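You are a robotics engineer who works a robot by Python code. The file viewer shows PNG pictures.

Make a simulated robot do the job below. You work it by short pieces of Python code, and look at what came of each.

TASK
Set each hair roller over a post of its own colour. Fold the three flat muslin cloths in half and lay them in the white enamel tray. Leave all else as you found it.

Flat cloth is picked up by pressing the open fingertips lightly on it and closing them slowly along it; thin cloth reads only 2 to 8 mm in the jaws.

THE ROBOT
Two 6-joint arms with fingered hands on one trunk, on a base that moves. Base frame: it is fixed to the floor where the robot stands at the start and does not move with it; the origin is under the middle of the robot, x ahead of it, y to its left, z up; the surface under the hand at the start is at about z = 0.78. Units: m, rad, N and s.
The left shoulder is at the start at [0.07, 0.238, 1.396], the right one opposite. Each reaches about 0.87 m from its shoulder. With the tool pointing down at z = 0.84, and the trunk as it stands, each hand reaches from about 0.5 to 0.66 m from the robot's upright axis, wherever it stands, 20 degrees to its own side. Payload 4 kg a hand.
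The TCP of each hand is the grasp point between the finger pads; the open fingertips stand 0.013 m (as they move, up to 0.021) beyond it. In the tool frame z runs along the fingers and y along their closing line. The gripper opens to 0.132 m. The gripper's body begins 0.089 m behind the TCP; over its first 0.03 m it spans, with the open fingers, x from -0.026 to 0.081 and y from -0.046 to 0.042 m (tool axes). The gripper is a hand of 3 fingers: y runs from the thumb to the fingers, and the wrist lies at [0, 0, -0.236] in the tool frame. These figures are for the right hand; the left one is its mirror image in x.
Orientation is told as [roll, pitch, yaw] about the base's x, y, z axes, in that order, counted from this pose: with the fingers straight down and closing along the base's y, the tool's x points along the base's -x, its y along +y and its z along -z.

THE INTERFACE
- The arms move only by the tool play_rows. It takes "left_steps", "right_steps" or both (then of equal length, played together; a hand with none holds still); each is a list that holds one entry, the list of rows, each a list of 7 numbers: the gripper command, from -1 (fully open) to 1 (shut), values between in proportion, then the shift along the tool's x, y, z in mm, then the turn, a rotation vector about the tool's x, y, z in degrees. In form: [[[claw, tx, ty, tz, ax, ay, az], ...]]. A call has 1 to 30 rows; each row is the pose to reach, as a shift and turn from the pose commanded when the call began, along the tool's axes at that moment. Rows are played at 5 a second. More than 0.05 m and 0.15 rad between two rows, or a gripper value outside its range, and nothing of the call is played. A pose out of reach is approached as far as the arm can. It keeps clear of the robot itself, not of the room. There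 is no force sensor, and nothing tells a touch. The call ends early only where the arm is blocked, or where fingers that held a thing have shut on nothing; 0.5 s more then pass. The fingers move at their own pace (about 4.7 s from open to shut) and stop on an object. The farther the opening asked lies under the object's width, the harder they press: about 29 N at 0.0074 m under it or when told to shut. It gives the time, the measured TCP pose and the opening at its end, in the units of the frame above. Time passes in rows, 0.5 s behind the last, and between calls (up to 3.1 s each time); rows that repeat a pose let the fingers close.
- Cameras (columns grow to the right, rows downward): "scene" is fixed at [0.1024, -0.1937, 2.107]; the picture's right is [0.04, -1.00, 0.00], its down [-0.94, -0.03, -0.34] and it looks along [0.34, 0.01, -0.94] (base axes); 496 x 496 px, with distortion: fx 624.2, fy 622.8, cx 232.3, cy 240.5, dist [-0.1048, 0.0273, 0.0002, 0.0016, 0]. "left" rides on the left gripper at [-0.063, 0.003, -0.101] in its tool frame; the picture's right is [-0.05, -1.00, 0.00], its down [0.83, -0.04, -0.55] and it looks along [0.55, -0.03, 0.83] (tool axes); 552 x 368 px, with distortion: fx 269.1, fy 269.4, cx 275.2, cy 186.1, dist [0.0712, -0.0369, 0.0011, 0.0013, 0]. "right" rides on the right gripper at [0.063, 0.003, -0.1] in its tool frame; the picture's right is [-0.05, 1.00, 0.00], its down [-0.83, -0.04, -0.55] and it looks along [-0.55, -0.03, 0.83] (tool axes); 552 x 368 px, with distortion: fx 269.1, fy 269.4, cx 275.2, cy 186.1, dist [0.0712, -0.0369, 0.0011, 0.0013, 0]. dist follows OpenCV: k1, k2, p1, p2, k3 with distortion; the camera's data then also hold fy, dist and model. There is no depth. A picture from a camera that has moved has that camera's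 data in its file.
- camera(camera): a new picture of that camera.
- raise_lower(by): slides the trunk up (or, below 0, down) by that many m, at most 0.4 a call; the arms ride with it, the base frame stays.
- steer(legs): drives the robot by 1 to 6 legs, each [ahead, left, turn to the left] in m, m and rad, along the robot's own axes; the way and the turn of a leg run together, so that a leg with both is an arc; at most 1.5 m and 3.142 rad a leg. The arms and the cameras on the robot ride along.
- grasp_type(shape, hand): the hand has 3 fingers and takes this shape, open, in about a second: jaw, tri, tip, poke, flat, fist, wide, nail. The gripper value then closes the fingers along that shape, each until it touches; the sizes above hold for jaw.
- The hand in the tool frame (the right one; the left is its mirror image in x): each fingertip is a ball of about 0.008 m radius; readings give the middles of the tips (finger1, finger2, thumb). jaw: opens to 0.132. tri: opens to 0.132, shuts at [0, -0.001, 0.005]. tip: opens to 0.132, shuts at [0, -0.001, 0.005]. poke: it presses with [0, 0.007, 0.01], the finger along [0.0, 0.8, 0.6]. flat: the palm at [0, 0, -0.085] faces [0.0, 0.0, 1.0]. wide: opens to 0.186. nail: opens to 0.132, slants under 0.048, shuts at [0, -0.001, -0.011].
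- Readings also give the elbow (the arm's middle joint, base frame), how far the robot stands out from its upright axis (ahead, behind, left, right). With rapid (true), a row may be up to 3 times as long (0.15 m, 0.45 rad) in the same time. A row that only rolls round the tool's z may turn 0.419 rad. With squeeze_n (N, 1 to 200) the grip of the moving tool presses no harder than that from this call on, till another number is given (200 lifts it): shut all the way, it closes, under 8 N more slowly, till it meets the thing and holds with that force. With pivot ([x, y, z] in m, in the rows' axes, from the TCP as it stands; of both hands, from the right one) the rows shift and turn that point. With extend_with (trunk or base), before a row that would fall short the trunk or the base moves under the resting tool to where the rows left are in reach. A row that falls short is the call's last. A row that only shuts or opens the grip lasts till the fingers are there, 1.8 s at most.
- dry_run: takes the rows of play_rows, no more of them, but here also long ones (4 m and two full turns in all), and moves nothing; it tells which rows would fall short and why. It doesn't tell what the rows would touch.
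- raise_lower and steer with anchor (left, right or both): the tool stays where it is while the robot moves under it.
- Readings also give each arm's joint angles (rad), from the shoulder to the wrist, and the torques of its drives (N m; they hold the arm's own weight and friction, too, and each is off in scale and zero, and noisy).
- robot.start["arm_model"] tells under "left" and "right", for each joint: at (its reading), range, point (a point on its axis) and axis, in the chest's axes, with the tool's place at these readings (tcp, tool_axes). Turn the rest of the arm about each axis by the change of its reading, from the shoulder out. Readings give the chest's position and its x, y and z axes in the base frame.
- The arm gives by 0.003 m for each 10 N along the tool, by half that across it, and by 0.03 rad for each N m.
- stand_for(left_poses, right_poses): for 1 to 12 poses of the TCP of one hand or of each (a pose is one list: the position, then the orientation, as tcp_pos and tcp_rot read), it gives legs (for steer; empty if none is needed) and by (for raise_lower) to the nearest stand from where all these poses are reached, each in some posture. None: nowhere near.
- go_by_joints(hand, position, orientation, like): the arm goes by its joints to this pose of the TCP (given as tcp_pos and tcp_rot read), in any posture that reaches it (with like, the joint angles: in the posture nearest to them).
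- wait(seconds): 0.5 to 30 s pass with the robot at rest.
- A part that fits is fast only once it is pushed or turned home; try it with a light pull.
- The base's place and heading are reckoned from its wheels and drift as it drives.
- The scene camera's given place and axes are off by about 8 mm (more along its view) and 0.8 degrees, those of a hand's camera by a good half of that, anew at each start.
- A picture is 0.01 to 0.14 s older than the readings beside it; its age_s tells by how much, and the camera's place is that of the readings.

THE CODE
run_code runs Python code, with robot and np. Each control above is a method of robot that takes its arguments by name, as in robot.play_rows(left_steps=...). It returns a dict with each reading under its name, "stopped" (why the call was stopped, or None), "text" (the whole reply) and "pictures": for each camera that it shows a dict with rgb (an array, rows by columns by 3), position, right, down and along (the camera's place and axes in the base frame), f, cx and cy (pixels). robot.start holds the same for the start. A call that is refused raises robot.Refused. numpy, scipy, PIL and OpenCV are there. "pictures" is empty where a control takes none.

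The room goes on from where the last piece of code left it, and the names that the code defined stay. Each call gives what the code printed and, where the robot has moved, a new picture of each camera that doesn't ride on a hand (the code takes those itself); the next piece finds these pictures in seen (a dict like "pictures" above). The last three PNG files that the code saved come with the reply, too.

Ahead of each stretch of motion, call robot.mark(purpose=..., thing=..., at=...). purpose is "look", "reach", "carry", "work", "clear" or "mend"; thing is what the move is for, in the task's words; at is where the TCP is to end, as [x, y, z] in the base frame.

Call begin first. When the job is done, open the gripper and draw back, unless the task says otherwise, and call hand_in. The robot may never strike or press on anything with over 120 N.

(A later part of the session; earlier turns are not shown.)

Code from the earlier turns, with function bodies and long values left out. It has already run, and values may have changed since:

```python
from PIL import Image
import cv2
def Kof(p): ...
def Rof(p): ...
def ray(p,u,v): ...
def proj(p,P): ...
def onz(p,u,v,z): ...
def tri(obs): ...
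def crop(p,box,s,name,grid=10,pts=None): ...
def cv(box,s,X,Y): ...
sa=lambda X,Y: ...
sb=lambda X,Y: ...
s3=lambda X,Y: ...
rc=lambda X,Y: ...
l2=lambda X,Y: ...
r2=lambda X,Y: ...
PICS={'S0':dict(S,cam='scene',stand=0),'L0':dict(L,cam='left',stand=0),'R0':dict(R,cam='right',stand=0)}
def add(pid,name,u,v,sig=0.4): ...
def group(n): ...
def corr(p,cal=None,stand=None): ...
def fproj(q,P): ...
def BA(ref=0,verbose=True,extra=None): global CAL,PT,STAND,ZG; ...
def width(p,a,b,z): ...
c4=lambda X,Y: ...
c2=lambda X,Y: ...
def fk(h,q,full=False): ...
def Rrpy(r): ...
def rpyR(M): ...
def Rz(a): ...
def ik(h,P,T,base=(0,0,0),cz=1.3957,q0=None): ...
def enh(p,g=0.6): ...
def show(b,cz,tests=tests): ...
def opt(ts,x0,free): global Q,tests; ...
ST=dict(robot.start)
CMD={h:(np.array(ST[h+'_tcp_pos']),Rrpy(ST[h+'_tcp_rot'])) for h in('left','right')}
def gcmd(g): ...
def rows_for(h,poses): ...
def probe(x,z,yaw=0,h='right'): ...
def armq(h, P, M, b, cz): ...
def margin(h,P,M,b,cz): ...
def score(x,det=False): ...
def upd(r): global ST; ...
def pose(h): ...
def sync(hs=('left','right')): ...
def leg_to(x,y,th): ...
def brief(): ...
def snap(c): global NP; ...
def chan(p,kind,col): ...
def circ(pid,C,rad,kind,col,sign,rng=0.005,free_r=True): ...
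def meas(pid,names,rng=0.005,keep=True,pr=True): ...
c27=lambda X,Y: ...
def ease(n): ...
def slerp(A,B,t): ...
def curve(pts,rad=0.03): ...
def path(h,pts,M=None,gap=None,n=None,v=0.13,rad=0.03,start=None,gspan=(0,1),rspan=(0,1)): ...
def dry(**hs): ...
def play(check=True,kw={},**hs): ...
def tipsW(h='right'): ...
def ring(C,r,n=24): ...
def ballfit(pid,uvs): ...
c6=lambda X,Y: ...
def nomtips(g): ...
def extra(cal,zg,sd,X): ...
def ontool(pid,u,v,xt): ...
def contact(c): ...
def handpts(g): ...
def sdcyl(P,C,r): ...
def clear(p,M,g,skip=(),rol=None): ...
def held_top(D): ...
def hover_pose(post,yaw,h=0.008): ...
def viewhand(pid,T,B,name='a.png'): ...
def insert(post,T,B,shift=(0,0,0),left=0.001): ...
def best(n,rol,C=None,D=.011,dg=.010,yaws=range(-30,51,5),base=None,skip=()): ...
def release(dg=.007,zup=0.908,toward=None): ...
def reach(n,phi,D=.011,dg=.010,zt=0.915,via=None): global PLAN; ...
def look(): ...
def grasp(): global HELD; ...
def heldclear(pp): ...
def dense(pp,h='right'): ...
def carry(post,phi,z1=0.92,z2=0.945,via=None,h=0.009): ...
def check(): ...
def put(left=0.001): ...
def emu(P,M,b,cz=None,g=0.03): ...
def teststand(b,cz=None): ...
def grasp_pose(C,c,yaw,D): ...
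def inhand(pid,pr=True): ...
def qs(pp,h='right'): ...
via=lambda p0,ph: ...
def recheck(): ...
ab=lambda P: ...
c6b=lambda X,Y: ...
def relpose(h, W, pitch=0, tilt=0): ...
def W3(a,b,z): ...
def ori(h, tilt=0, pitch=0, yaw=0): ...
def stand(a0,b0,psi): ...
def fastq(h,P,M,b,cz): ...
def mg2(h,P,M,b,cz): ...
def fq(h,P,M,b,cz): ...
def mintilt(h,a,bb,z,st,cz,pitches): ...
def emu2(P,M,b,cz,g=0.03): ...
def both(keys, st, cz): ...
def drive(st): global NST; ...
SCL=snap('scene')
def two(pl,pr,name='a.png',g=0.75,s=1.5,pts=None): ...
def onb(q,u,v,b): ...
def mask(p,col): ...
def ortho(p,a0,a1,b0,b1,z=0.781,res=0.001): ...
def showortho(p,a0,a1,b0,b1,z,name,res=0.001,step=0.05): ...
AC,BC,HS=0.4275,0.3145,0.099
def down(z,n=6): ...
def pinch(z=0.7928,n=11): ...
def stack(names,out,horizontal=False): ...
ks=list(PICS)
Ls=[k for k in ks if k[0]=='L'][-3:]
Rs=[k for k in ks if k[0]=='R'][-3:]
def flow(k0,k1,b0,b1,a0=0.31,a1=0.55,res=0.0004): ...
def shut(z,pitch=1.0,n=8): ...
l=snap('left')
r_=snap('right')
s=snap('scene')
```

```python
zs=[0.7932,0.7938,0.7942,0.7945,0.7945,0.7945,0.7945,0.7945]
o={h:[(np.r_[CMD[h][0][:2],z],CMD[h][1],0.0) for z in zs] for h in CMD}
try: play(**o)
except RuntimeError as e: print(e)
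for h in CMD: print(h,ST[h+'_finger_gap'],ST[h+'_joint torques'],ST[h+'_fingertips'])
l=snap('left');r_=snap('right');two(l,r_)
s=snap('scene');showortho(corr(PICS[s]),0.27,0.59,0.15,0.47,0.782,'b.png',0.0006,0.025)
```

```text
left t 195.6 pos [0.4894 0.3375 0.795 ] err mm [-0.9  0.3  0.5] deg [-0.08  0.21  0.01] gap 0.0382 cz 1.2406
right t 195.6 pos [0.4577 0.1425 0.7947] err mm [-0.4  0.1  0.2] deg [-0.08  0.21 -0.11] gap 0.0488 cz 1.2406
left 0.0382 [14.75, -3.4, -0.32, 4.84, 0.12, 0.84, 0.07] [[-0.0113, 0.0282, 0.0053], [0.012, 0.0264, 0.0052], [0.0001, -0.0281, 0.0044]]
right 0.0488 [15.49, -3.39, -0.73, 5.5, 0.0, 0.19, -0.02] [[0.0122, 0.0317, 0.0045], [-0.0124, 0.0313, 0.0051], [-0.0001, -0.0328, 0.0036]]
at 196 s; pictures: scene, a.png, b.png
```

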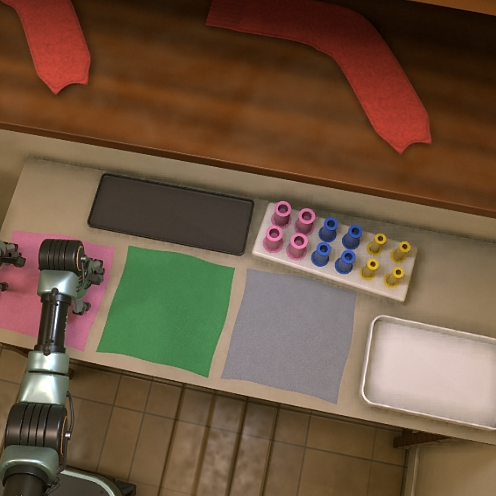

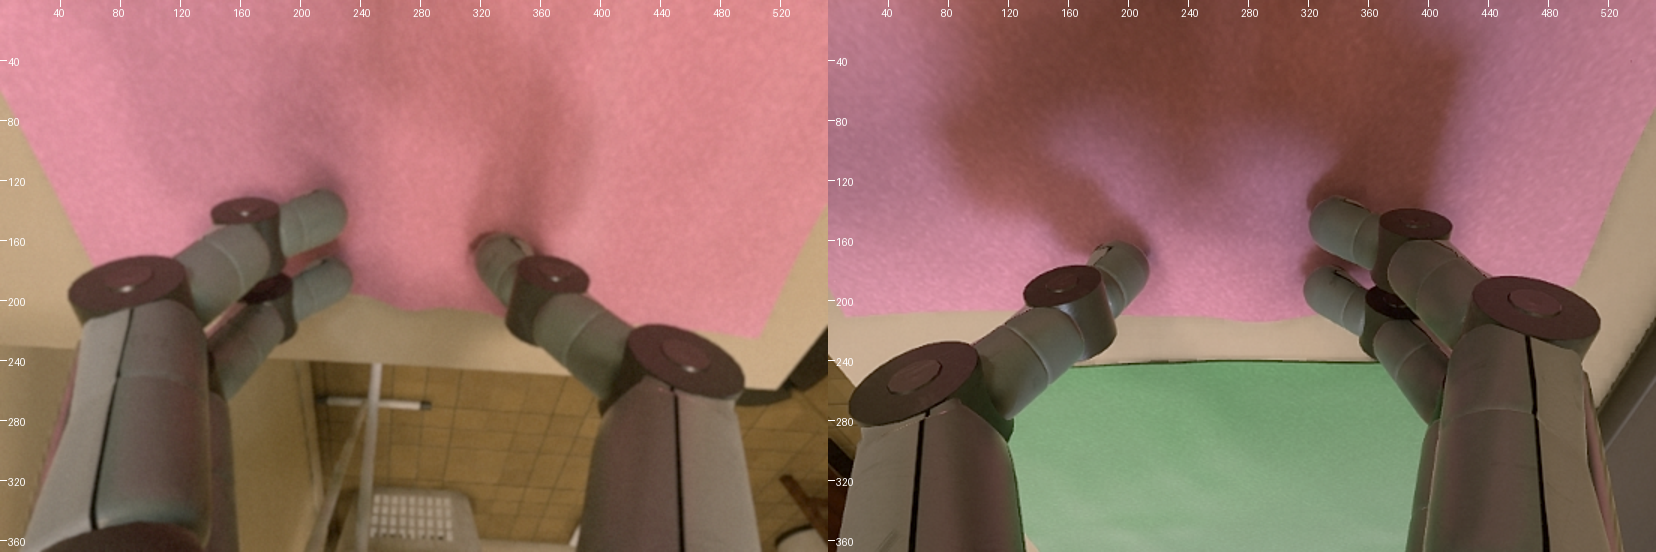

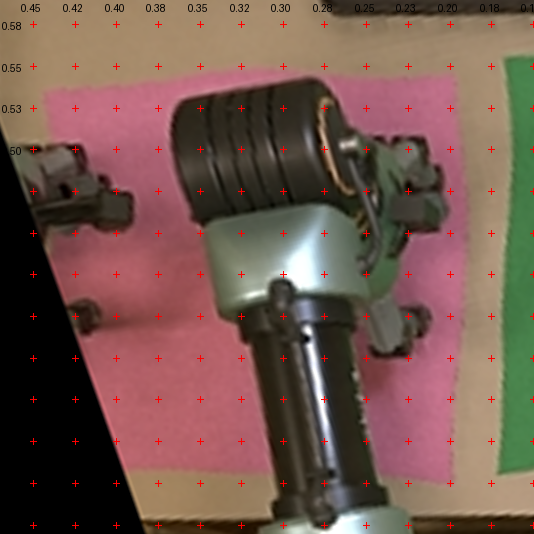

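```python
def creep(z,rate=0.003,n=16):
    o={}
    for h in CMD:
        g=ST[h+'_finger_gap'];o[h]=[(np.r_[CMD[h][0][:2],z],CMD[h][1],max(0,g-rate*k)) for k in range(n)]
    try: play(**o)
    except RuntimeError as e: print(e)
    for h in CMD: print(h,ST[h+'_finger_gap'],ST[h+'_joint torques'],ST[h+'_fingertips'])
def views():
    l=snap('left');r_=snap('right');two(l,r_)
    s=snap('scene');showortho(corr(PICS[s]),0.27,0.59,BC-.165,BC+.155,0.782,'b.png',0.0006,0.025)
creep(0.7958,n=18);views()
```

```text
left t 202.8 pos [0.4904 0.3376 0.7941] err mm [ 0.1  0.4 -1.7] deg [-0.13 -0.07  0.01] gap 0.0 cz 1.2406
right t 202.8 pos [0.4588 0.1421 0.7952] err mm [ 0.7 -0.3 -0.6] deg [-0.1   0.1  -0.11] gap 0.0 cz 1.2406
left 0.0 [16.77, -3.83, -0.22, 4.85, 0.22, 0.09, 0.09] [[-0.0118, -0.0024, 0.003], [0.0122, -0.0013, 0.0025], [0.0004, 0.0018, 0.0011]]
right 0.0 [15.37, -4.12, -0.89, 6.04, -0.08, -0.23, -0.04] [[0.0119, 0.0041, 0.0052], [-0.0127, 0.0049, 0.0053], [0.0001, -0.0051, 0.0034]]
at 206 s; pictures: scene, a.png, b.png
```

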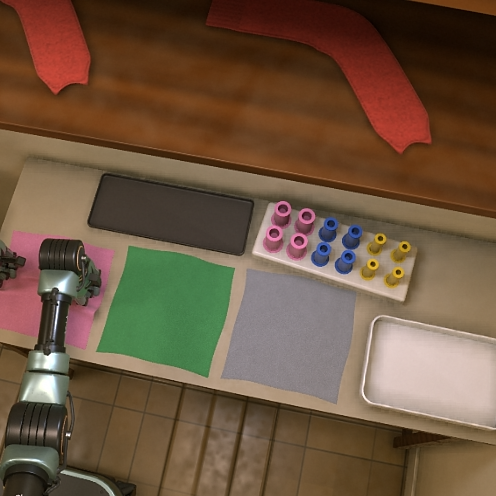

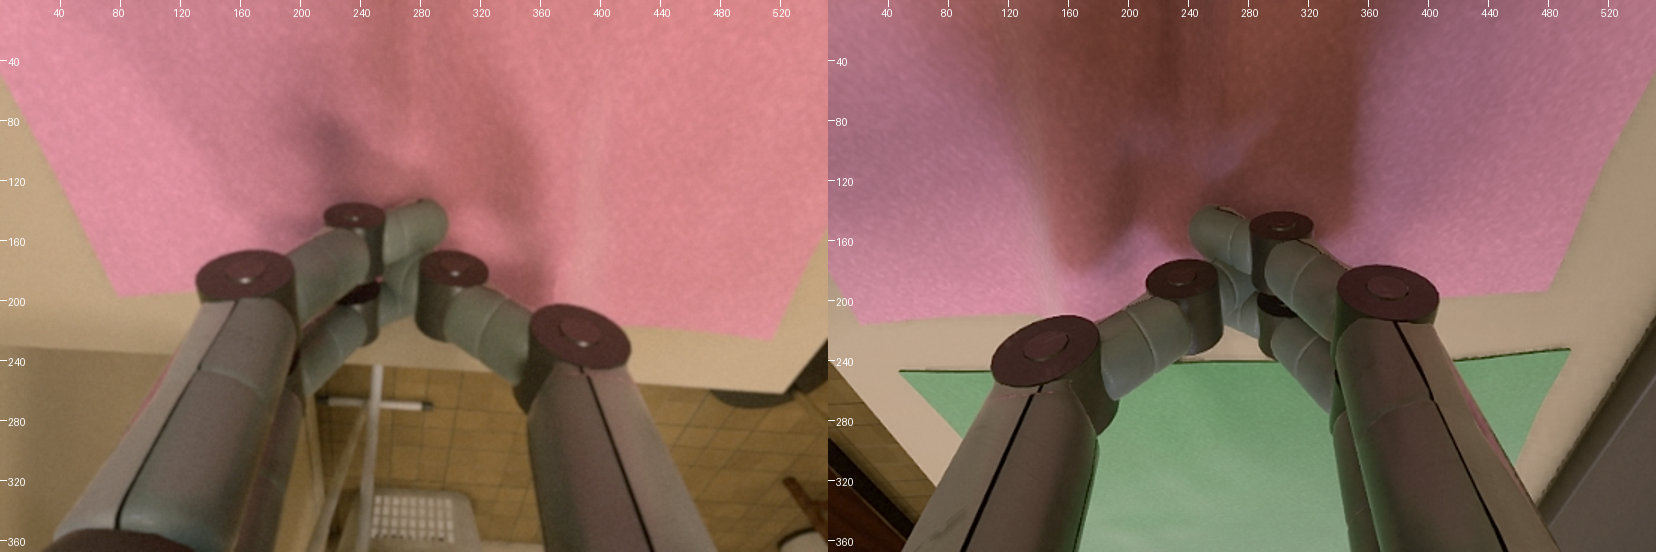

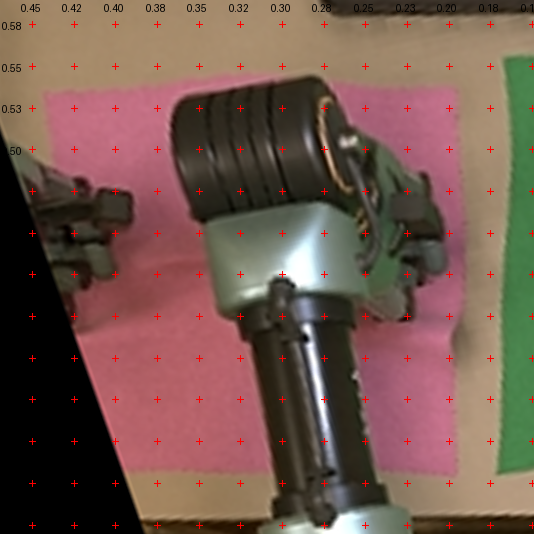

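```python
ks=list(PICS);kl=[k for k in ks if k[0]=='L'][-1];kr=[k for k in ks if k[0]=='R'][-1]
crop(enh(PICS[kr],0.7),(100,60,400,260),4.5,'a.png',20);crop(enh(PICS[kl],0.8),(140,60,440,260),4.5,'b.png',20)
print(ST['text'][:900])
```

```text
t: 202.8
left_tcp_pos: [0.4904, 0.3376, 0.7941]
left_tcp_rot: [0.019, -0.002, -1.735]
left_finger_gap: 0.0
left_shape: jaw
left_fingertips: [[-0.0118, -0.0024, 0.003], [0.0122, -0.0013, 0.0025], [0.0004, 0.0018, 0.0011]]
left_joint angles: [0.801, -0.262, 0.0, 0.801, -0.183, -1.597, 0.187]
left_joint torques: [16.77, -3.83, -0.22, 4.85, 0.22, 0.09, 0.09]
left_elbow: [0.187, 0.453, 1.047]
right_tcp_pos: [0.4588, 0.1421, 0.7952]
right_tcp_rot: [0.016, -0.002, -1.737]
right_finger_gap: 0.0
right_shape: jaw
right_fingertips: [[0.0119, 0.0041, 0.0052], [-0.0127, 0.0049, 0.0053], [0.0001, -0.0051, 0.0034]]
right_joint angles: [0.799, -0.239, 0.0, 0.817, -0.169, -1.609, 0.159]
right_joint torques: [15.37, -4.12, -0.89, 6.04, -0.08, -0.23, -0.04]
right_elbow: [0.135, 0.14, 1.045]
left joints allow a turn about the tool's z of: [3.142, -2.793]
right joints allow a turn about the tool's z of: [2.7
at 206 s; pictures: a.png, b.png
```

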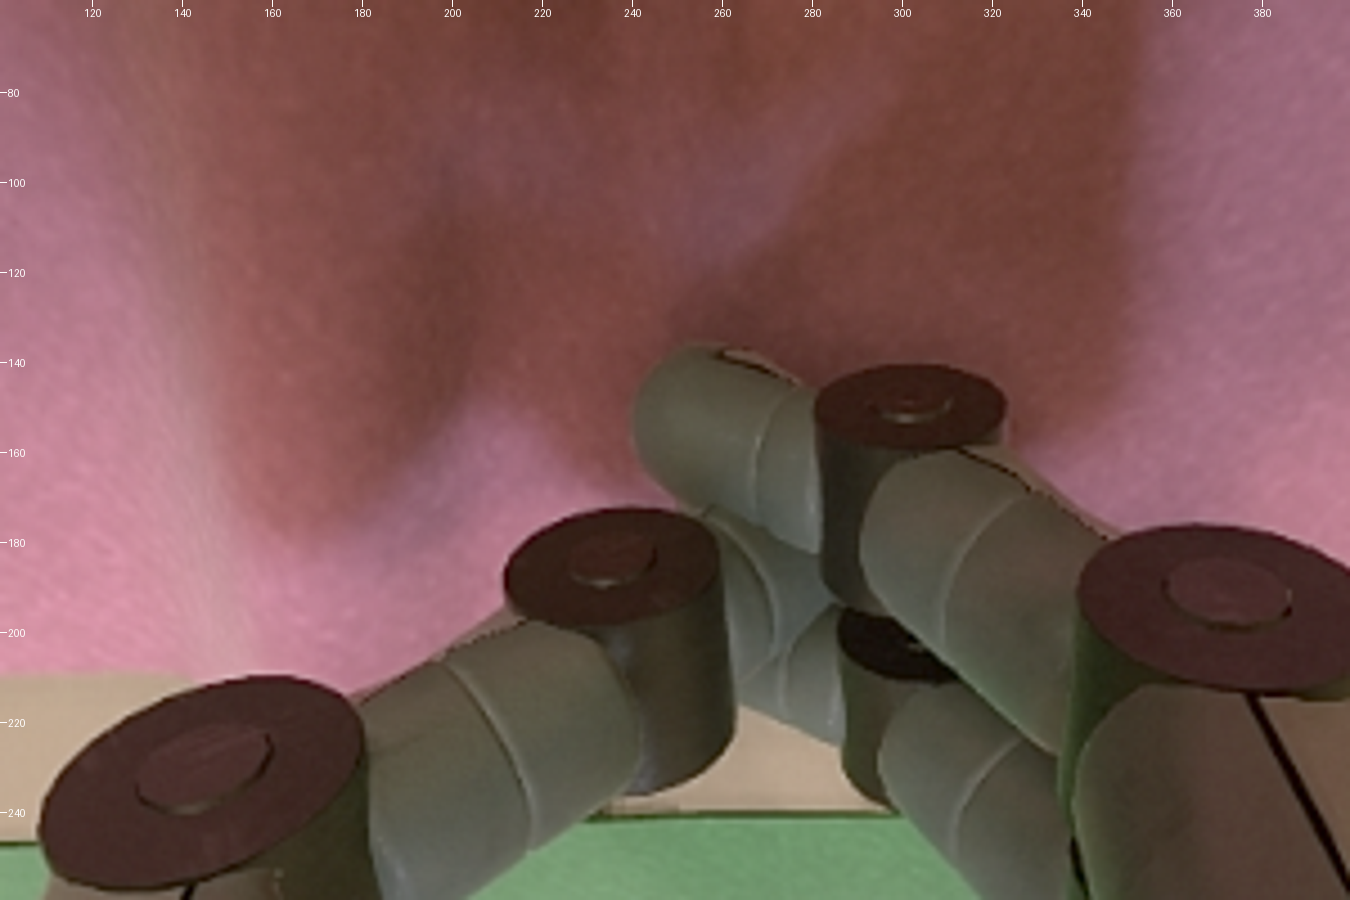

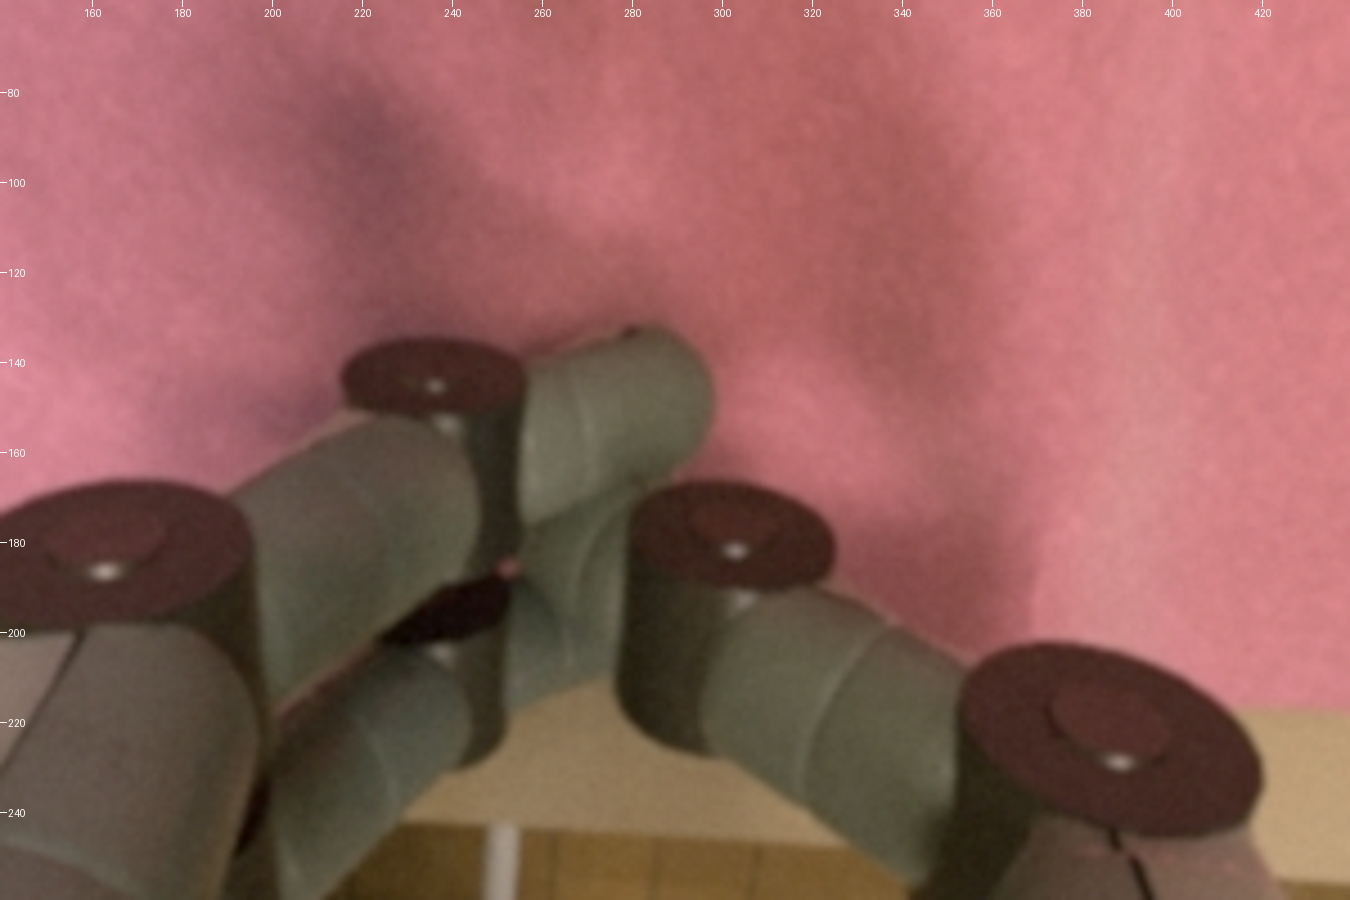

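```python
def hands(seq):
    # seq: list of (a,z,gap,pitch) for both hands
    return {h:[(W3(a,BC+s*HS,z),ori(h,0,pt),g) for a,z,g,pt in seq] for h,s in(('right',-1),('left',1))}
def report():
    for h in CMD: print(h,ST[h+'_finger_gap'],ST[h+'_joint torques'],ST[h+'_fingertips'])
robot.mark(purpose='mend',thing='pink muslin cloth',at=W3(0.422,BC-HS,0.7935).tolist())
seq=[(0.4275,0.802,0.005,0.8),(0.426,0.812,0.02,0.5)]+[(0.426-0.004*k/14,0.815+0.003*np.sin(np.pi*k/14),0.02+0.08*k/14,0.3) for k in range(1,15)]
seq+=[(0.422,0.812,0.10,0),(0.422,0.805,0.10,0),(0.422,0.799,0.10,0),(0.422,0.795,0.10,0),(0.422,0.7935,0.10,0)]
seq+=[(0.422,0.7935,0.10+0.004*k,0) for k in range(1,7)]
try: play(**hands(seq))
except RuntimeError as e: print(e)
report();views()
```

```text
right t 216.3 pos [0.4519 0.1437 0.794 ] err mm [0.3 0.1 0.5] deg [-0.24 -0.08 -0.11] gap 0.1242 cz 1.2406
left t 216.3 pos [0.4838 0.3391 0.7932] err mm [-0.2  0.2 -0.3] deg [-0.05 -0.28  0.12] gap 0.1244 cz 1.2406
left 0.1244 [15.89, -2.93, -0.24, 4.43, 0.25, 0.36, 0.08] [[-0.0117, 0.0696, 0.0054], [0.0117, 0.0727, 0.0053], [0.0001, -0.0721, 0.0038]]
right 0.1242 [14.38, -3.62, -0.92, 5.99, -0.13, 0.02, -0.07] [[0.0119, 0.0688, 0.0059], [-0.0112, 0.072, 0.0061], [0.0003, -0.071, 0.0036]]
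at 216 s; pictures: scene, a.png, b.png
```

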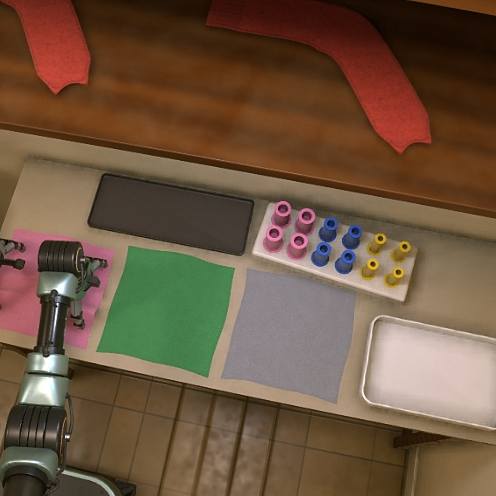

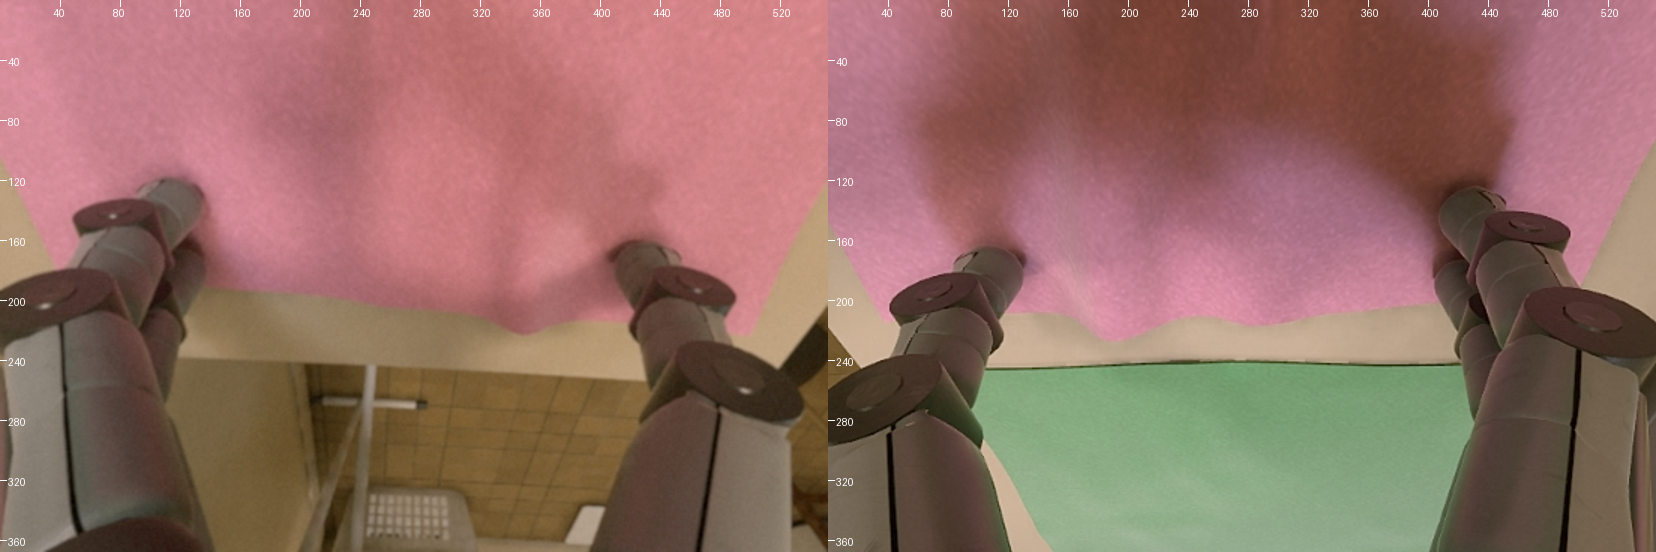

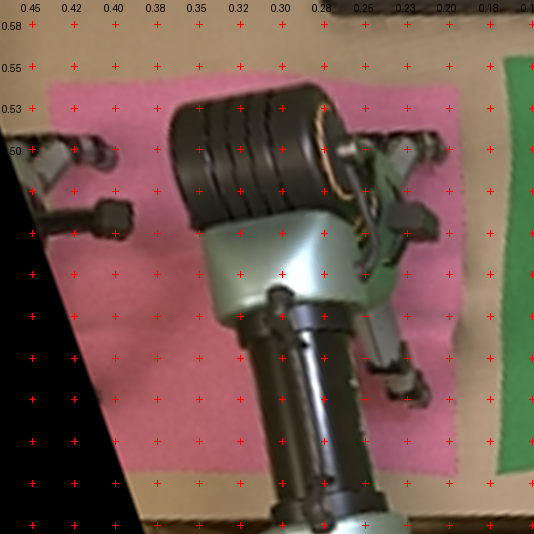

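```python
robot.mark(purpose='work',thing='pink muslin cloth',at=W3(0.422,BC-HS,0.7935).tolist())
seq=[(0.422,0.7915,0.127,0.3)]+[(0.422,0.7915,0.127-0.0032*k,0.3) for k in range(1,14)]
try: play(**hands(seq))
except RuntimeError as e: print(e)
report();views()
```

```text
right t 225.9 pos [0.4538 0.1435 0.7949] err mm [ 2.2 -0.1  3.4] deg [-0.22 -0.3  -0.11] gap 0.067 cz 1.2406
left t 225.9 pos [0.485  0.3391 0.7934] err mm [1.  0.2 1.9] deg [-0.16 -0.25  0.12] gap 0.0914 cz 1.2406
left 0.0914 [12.55, -3.18, -0.43, 3.25, 0.18, -0.11, 0.04] [[-0.0119, 0.052, 0.0049], [0.0118, 0.0576, 0.0042], [0.0001, -0.0588, 0.0026]]
right 0.067 [10.84, -3.39, -0.94, 3.45, -0.13, -0.67, -0.01] [[0.0126, 0.042, 0.0049], [-0.0121, 0.0443, 0.0052], [0.0004, -0.0412, 0.0041]]
at 226 s; pictures: scene, a.png, b.png
```

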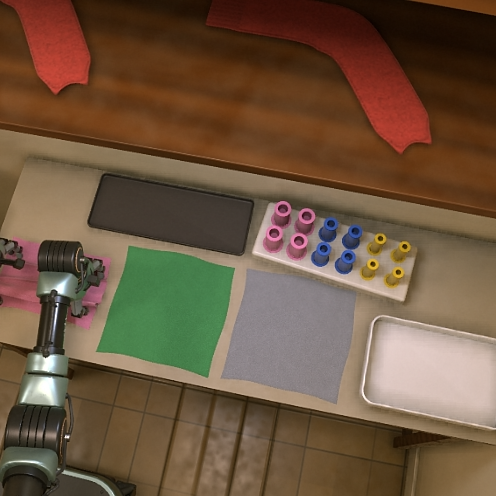

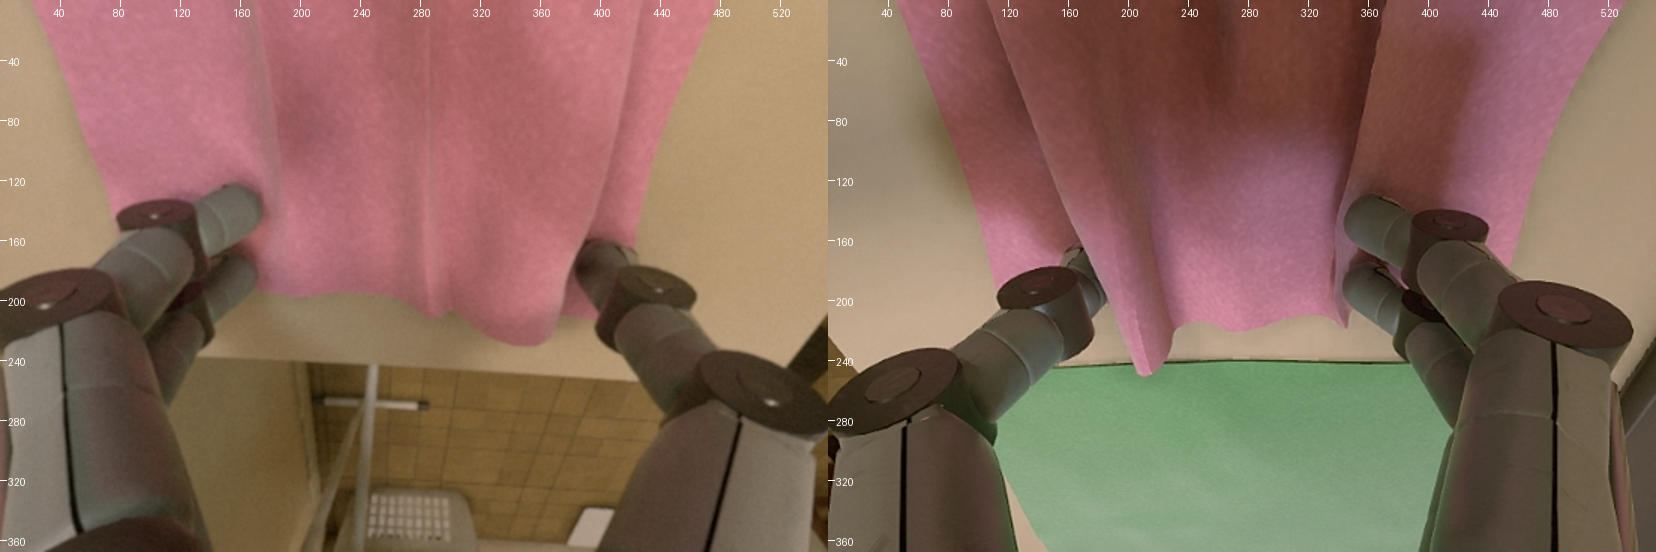

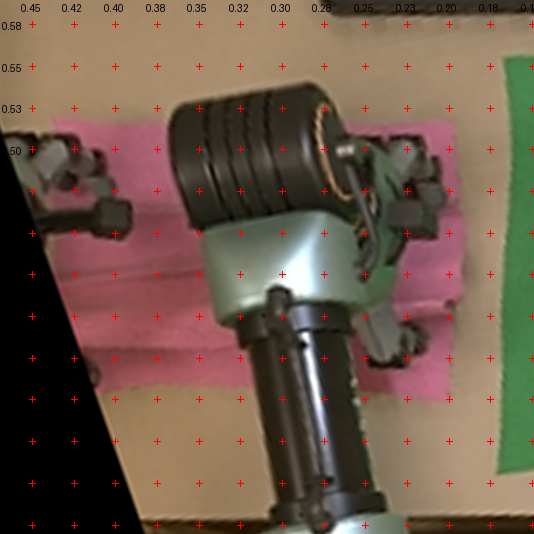

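```python
ks=list(PICS);kl=[k for k in ks if k[0]=='L'][-1];kr=[k for k in ks if k[0]=='R'][-1]
robot.mark(purpose='mend',thing='pink muslin cloth',at=W3(0.422,BC-HS,0.7935).tolist())
o={h:[(CMD[h][0],CMD[h][1],min(0.132,ST[h+'_finger_gap']+(0.132-ST[h+'_finger_gap'])*(k+1)/12)) for k in range(12)] for h in CMD}
try: play(**o)
except RuntimeError as e: print(e)
report();views()
```

```text
left t 233.8 pos [0.4856 0.3392 0.7944] err mm [1.6 0.3 2.9] deg [0.05 0.3  0.12] gap 0.1314 cz 1.2406
right t 233.8 pos [0.4524 0.1436 0.7936] err mm [0.8 0.  2.1] deg [-0.12  0.32 -0.11] gap 0.1319 cz 1.2406
left 0.1314 [11.51, -3.42, -0.41, 2.28, 0.35, -0.54, 0.09] [[-0.012, 0.0749, 0.0043], [0.0122, 0.0739, 0.0059], [0.0, -0.0731, 0.0045]]
right 0.1319 [13.0, -3.31, -0.86, 4.15, -0.03, -0.05, -0.04] [[0.0125, 0.0742, 0.0063], [-0.0119, 0.075, 0.0049], [-0.0003, -0.0751, 0.0056]]
at 234 s; pictures: scene, a.png, b.png
```

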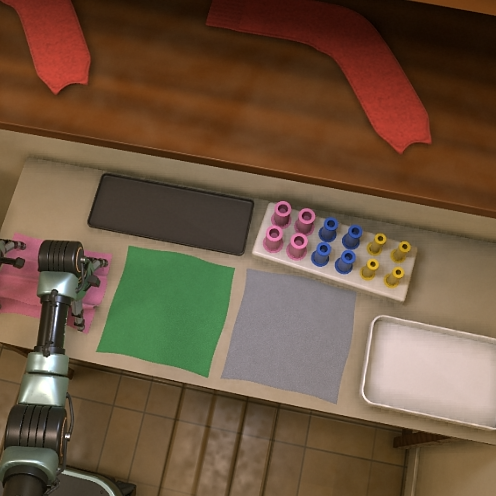

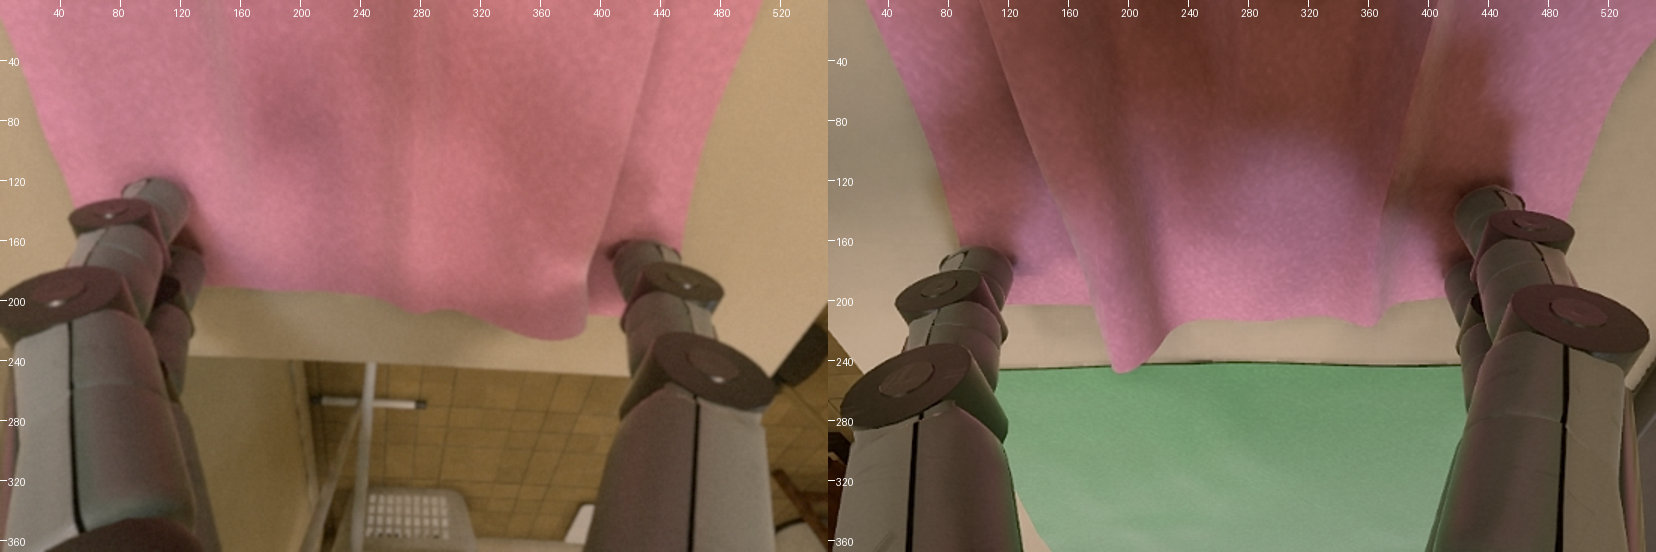

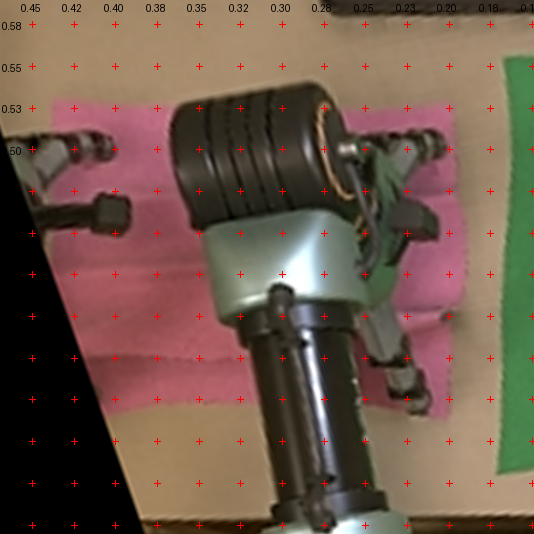

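```python
def thumbpose(h,a,b,zb,g,pitch):
    # zb: height of the thumb's lowest point
    M=ori(h,0,pitch);return (W3(a,b,zb+.009)-M@np.array([0,-g/2-.009,.004]),M,g)
def fingerpose(h,a,b,zb,g,pitch):
    M=ori(h,0,pitch);return (W3(a,b,zb+.008)-M@np.array([0,g/2+.008,.005]),M,g)
o={}
for h,s in(('right',-1),('left',1)):
    b=BC+s*HS;a0=0.422-0.075;a1={'right':0.364,'left':0.357}[h]
    o[h]=[thumbpose(h,a0,b,0.786,0.132,1),thumbpose(h,(a0+a1)/2,b,0.788,0.132,3),thumbpose(h,a1,b,0.785,0.132,4),thumbpose(h,a1,b,0.7795,0.132,4),thumbpose(h,a1,b,0.779,0.132,4)]
    o[h]+=[thumbpose(h,a1-0.0012*k,b,0.779,0.132,4) for k in range(1,26)]
try: play(**o)
except RuntimeError as e: print(e)
report();views()
```

```text
DRY: left hand would fall short: row 19, 20, 21, 22, 23, 24, 25, 26, 27, 28, 29, 30 (row 19: the arm would meet the robot's body; short by 0.003 m and 0.0 rad; the last pose is in reach with the trunk moved by 0.1 m; with extend_with the robot looks for a place from which the rows are in reach)
left fingertips at the last pose, as now bent (base frame): [[0.536, 0.318, 0.796], [0.539, 0.342, 0.795], [0.393, 0.354, 0.786]]
right fingertips at the last pose, as now bent (base frame): [[0.514, 0.146, 0.795], [0.511, 0.122, 0.797], [0.366, 0.158, 0.786]]
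dry run failed
left 0.1314 [11.51, -3.42, -0.41, 2.28, 0.35, -0.54, 0.09] [[-0.012, 0.0749, 0.0043], [0.0122, 0.0739, 0.0059], [0.0, -0.0731, 0.0045]]
right 0.1319 [13.0, -3.31, -0.86, 4.15, -0.03, -0.05, -0.04] [[0.0125, 0.0742, 0.0063], [-0.0119, 0.075, 0.0049], [-0.0003, -0.0751, 0.0056]]
at 234 s; pictures: scene, a.png, b.png
```

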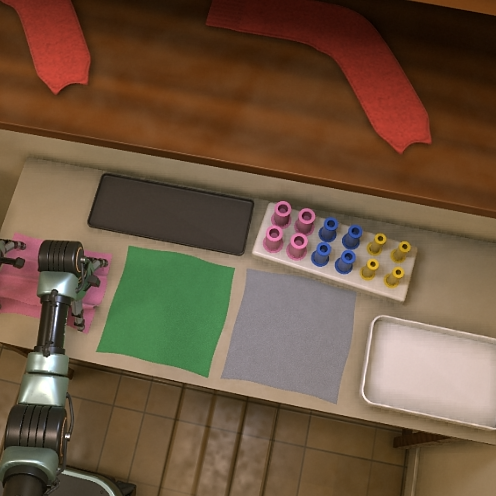

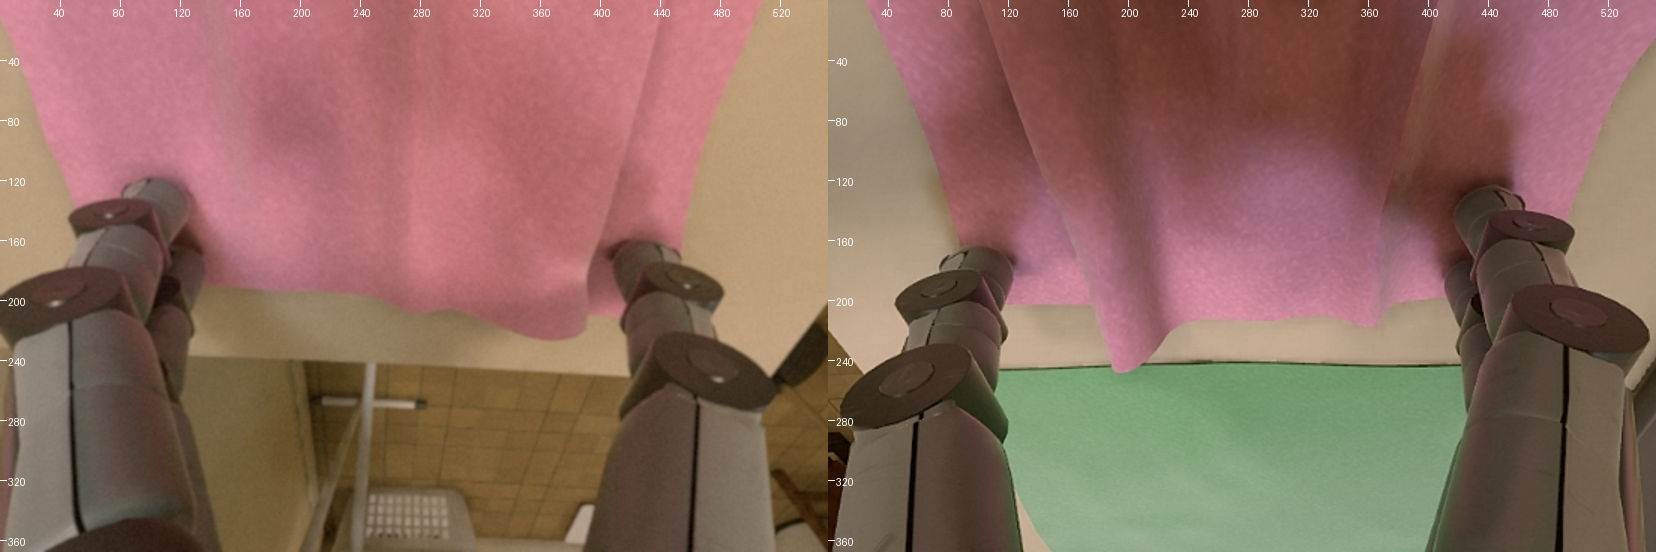

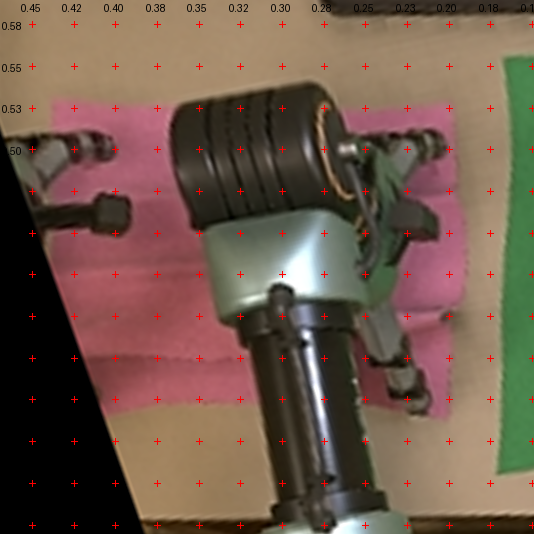

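```python
def thumbpose(h,a,b,zb,g,pitch,tilt=0):
    M=ori(h,tilt,pitch);return (W3(a,b,zb+.009)-M@np.array([0,-g/2-.009,.004]),M,g)
def fingerpose(h,a,b,zb,g,pitch,tilt=0):
    M=ori(h,tilt,pitch);return (W3(a,b,zb+.008)-M@np.array([0,g/2+.008,.005]),M,g)
o={}
for h,s in(('right',-1),('left',1)):
    b=BC+s*HS;a0=0.422-0.075;a1={'right':0.364,'left':0.357}[h]
    o[h]=[thumbpose(h,a0,b,0.786,0.132,1,1),thumbpose(h,(a0+a1)/2,b,0.788,0.132,3,4),thumbpose(h,a1,b,0.785,0.132,4,7),thumbpose(h,a1,b,0.7795,0.132,4,8),thumbpose(h,a1,b,0.779,0.132,4,8)]
    o[h]+=[thumbpose(h,a1-0.0012*k,b,0.779,0.132,4,8) for k in range(1,26)]
try: play(**o)
except RuntimeError as e: print(e)
report();views()
```

```text
right t 240.1 pos [0.4386 0.1451 0.7978] err mm [ 0.4 -0.1  0.6] deg [0.2  0.63 0.17] gap 0.1314 cz 1.2406
left t 240.1 pos [0.4659 0.343  0.799 ] err mm [2.  0.2 1.8] deg [-0.19  0.18 -0.02] gap 0.1309 cz 1.2406
left 0.1309 [10.57, -3.72, -0.39, 2.94, 0.2, -0.62, 0.02] [[-0.012, 0.0749, 0.0043], [0.0116, 0.0744, 0.0053], [-0.0005, -0.0749, 0.0047]]
right 0.1314 [12.32, -3.84, -0.83, 5.31, -0.17, -0.44, -0.04] [[0.0119, 0.0743, 0.0053], [-0.0117, 0.0737, 0.0051], [-0.0001, -0.0759, 0.004]]
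at 240 s; pictures: scene, a.png, b.png
```

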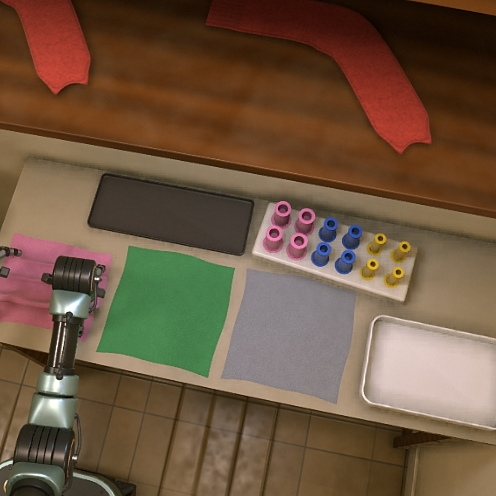

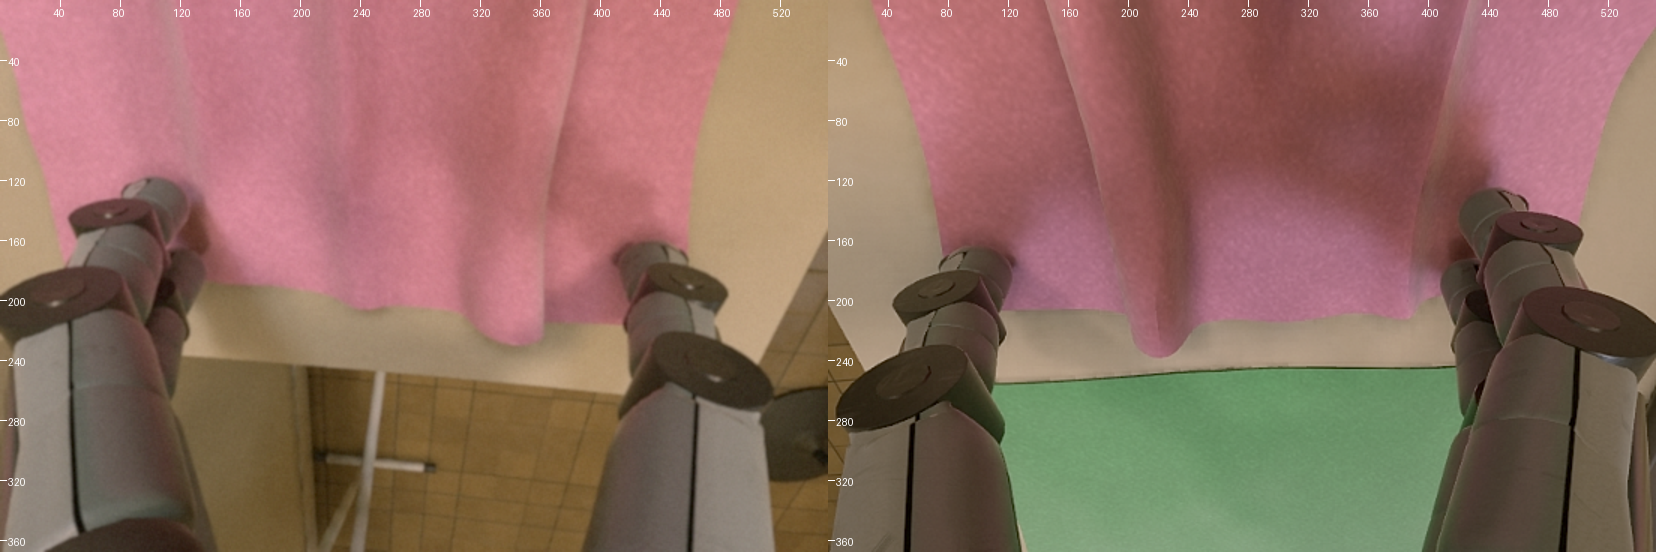

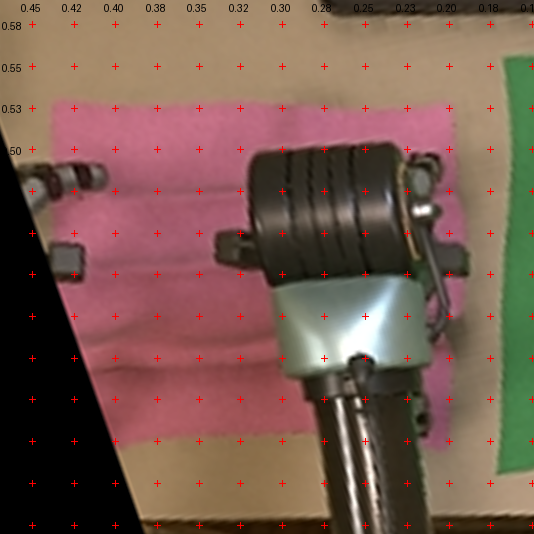

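```python
o={};o2={}
for h,s in(('right',-1),('left',1)):
    b=BC+s*HS;a1={'right':0.362,'left':0.356}[h];a0={'right':0.334,'left':0.327}[h]
    o[h]=[thumbpose(h,a0,b,0.787,0.132,4,9),thumbpose(h,(a0+a1)/2,b,0.790,0.132,5,12),thumbpose(h,a1,b,0.786,0.132,5,14),thumbpose(h,a1,b,0.7788,0.132,5,15)]
    o[h]+=[thumbpose(h,a1-(a1-0.297)*k/25,b,0.7785,0.132,5,15+3*k/25) for k in range(0,26)]
try: play(**o)
except RuntimeError as e: print(e)
report();views()
```

```text
right t 246.6 pos [0.4026 0.1503 0.7992] err mm [ 1.2 -0.3  1.4] deg [-0.02  0.26  0.07] gap 0.1314 cz 1.2406
left t 246.6 pos [0.4357 0.3485 0.7995] err mm [1.5 0.1 1.7] deg [-0.05  0.05  0.13] gap 0.1301 cz 1.2406
left 0.1301 [9.52, -2.31, -0.31, 2.77, 0.34, -0.67, 0.01] [[-0.012, 0.0749, 0.0043], [0.0116, 0.0744, 0.0053], [0.0001, -0.0734, 0.0038]]
right 0.1314 [9.85, -3.2, -0.83, 4.52, -0.03, -0.62, -0.1] [[0.0119, 0.0743, 0.0053], [-0.0117, 0.0737, 0.0051], [-0.0001, -0.0759, 0.004]]
at 247 s; pictures: scene, a.png, b.png
```

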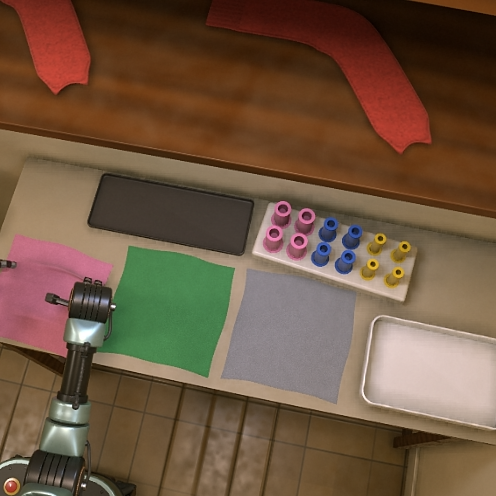

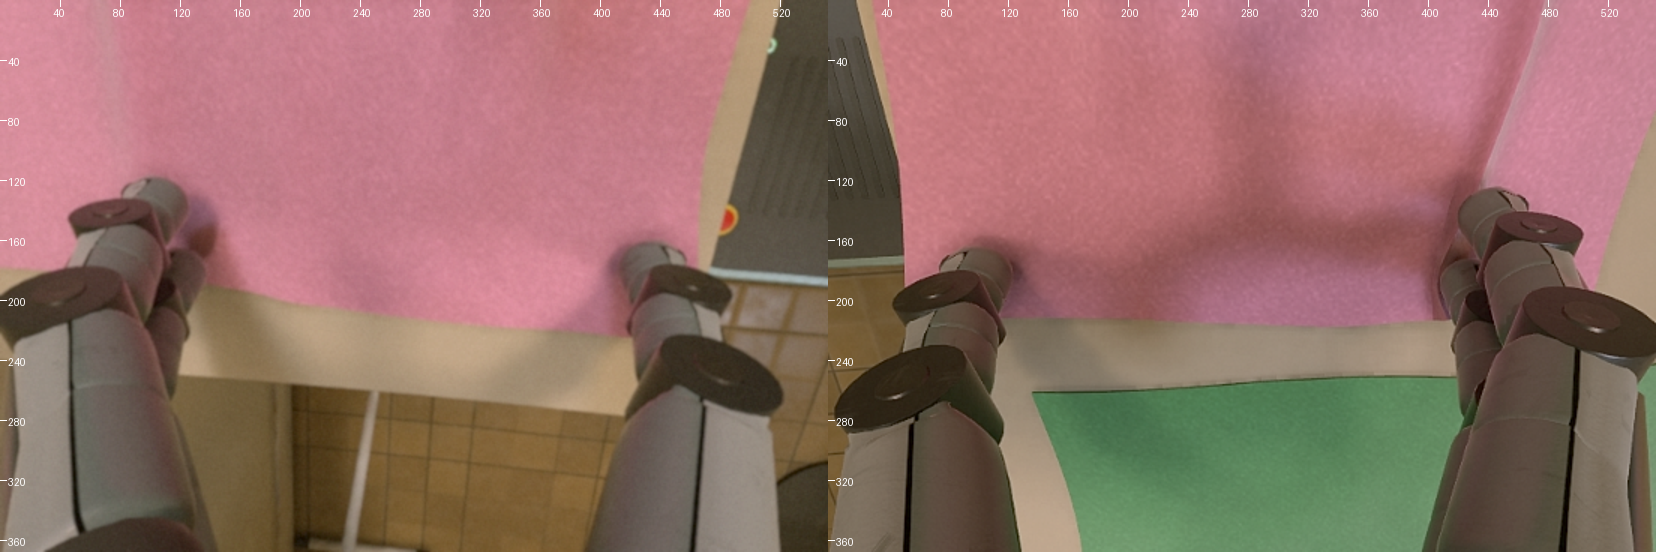

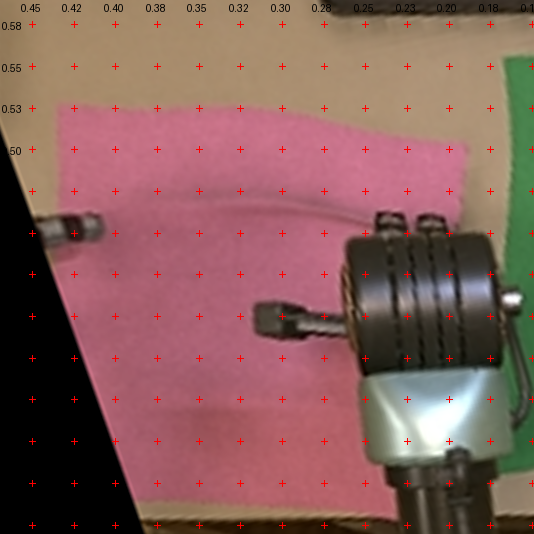

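```python
PIN={'right':(0.399,0.213,0),'left':(0.415,0.4145,2)}
GO=0.062
o={}
for h in PIN:
    a,b,t=PIN[h];P=W3(a,b,0.7933);M=ori(h,t,0.2+t*0.15)
    o[h]=path(h,[CMD[h][0]+[0,0,0.022],P+[0,0,0.025],P],M,GO,n=17,rad=0.015,gspan=(0.1,0.75),rspan=(0.1,0.75))
    o[h]+=[(P,M,GO)]+[(P,M,0.0)]*6
robot.mark(purpose='reach',thing='pink muslin cloth',at=o['right'][-1][0].tolist())
try: play(kw=dict(squeeze_n=5),**o)
except RuntimeError as e: print(e)
report();views()
```

```text
right t 254.8 pos [0.4297 0.1447 0.7956] err mm [ 1.2 -0.2  2.3] deg [-0.03 -0.2   0.29] gap 0.0079 cz 1.2406
left t 254.8 pos [0.4791 0.341  0.7948] err mm [ 1.9 -0.   1.5] deg [-0.24 -0.38  0.04] gap 0.0257 cz 1.2406
left 0.0257 [12.57, -3.57, -0.32, 3.34, 0.29, -0.42, 0.08] [[-0.0124, -0.002, 0.0044], [0.012, 0.0311, 0.0048], [0.0009, -0.0261, 0.0033]]
right 0.0079 [11.63, -3.83, -0.88, 4.61, -0.18, -0.53, 0.0] [[0.012, 0.0099, 0.0056], [-0.0115, 0.0383, 0.0048], [0.0003, -0.0033, 0.0053]]
at 255 s; pictures: scene, a.png, b.png
```

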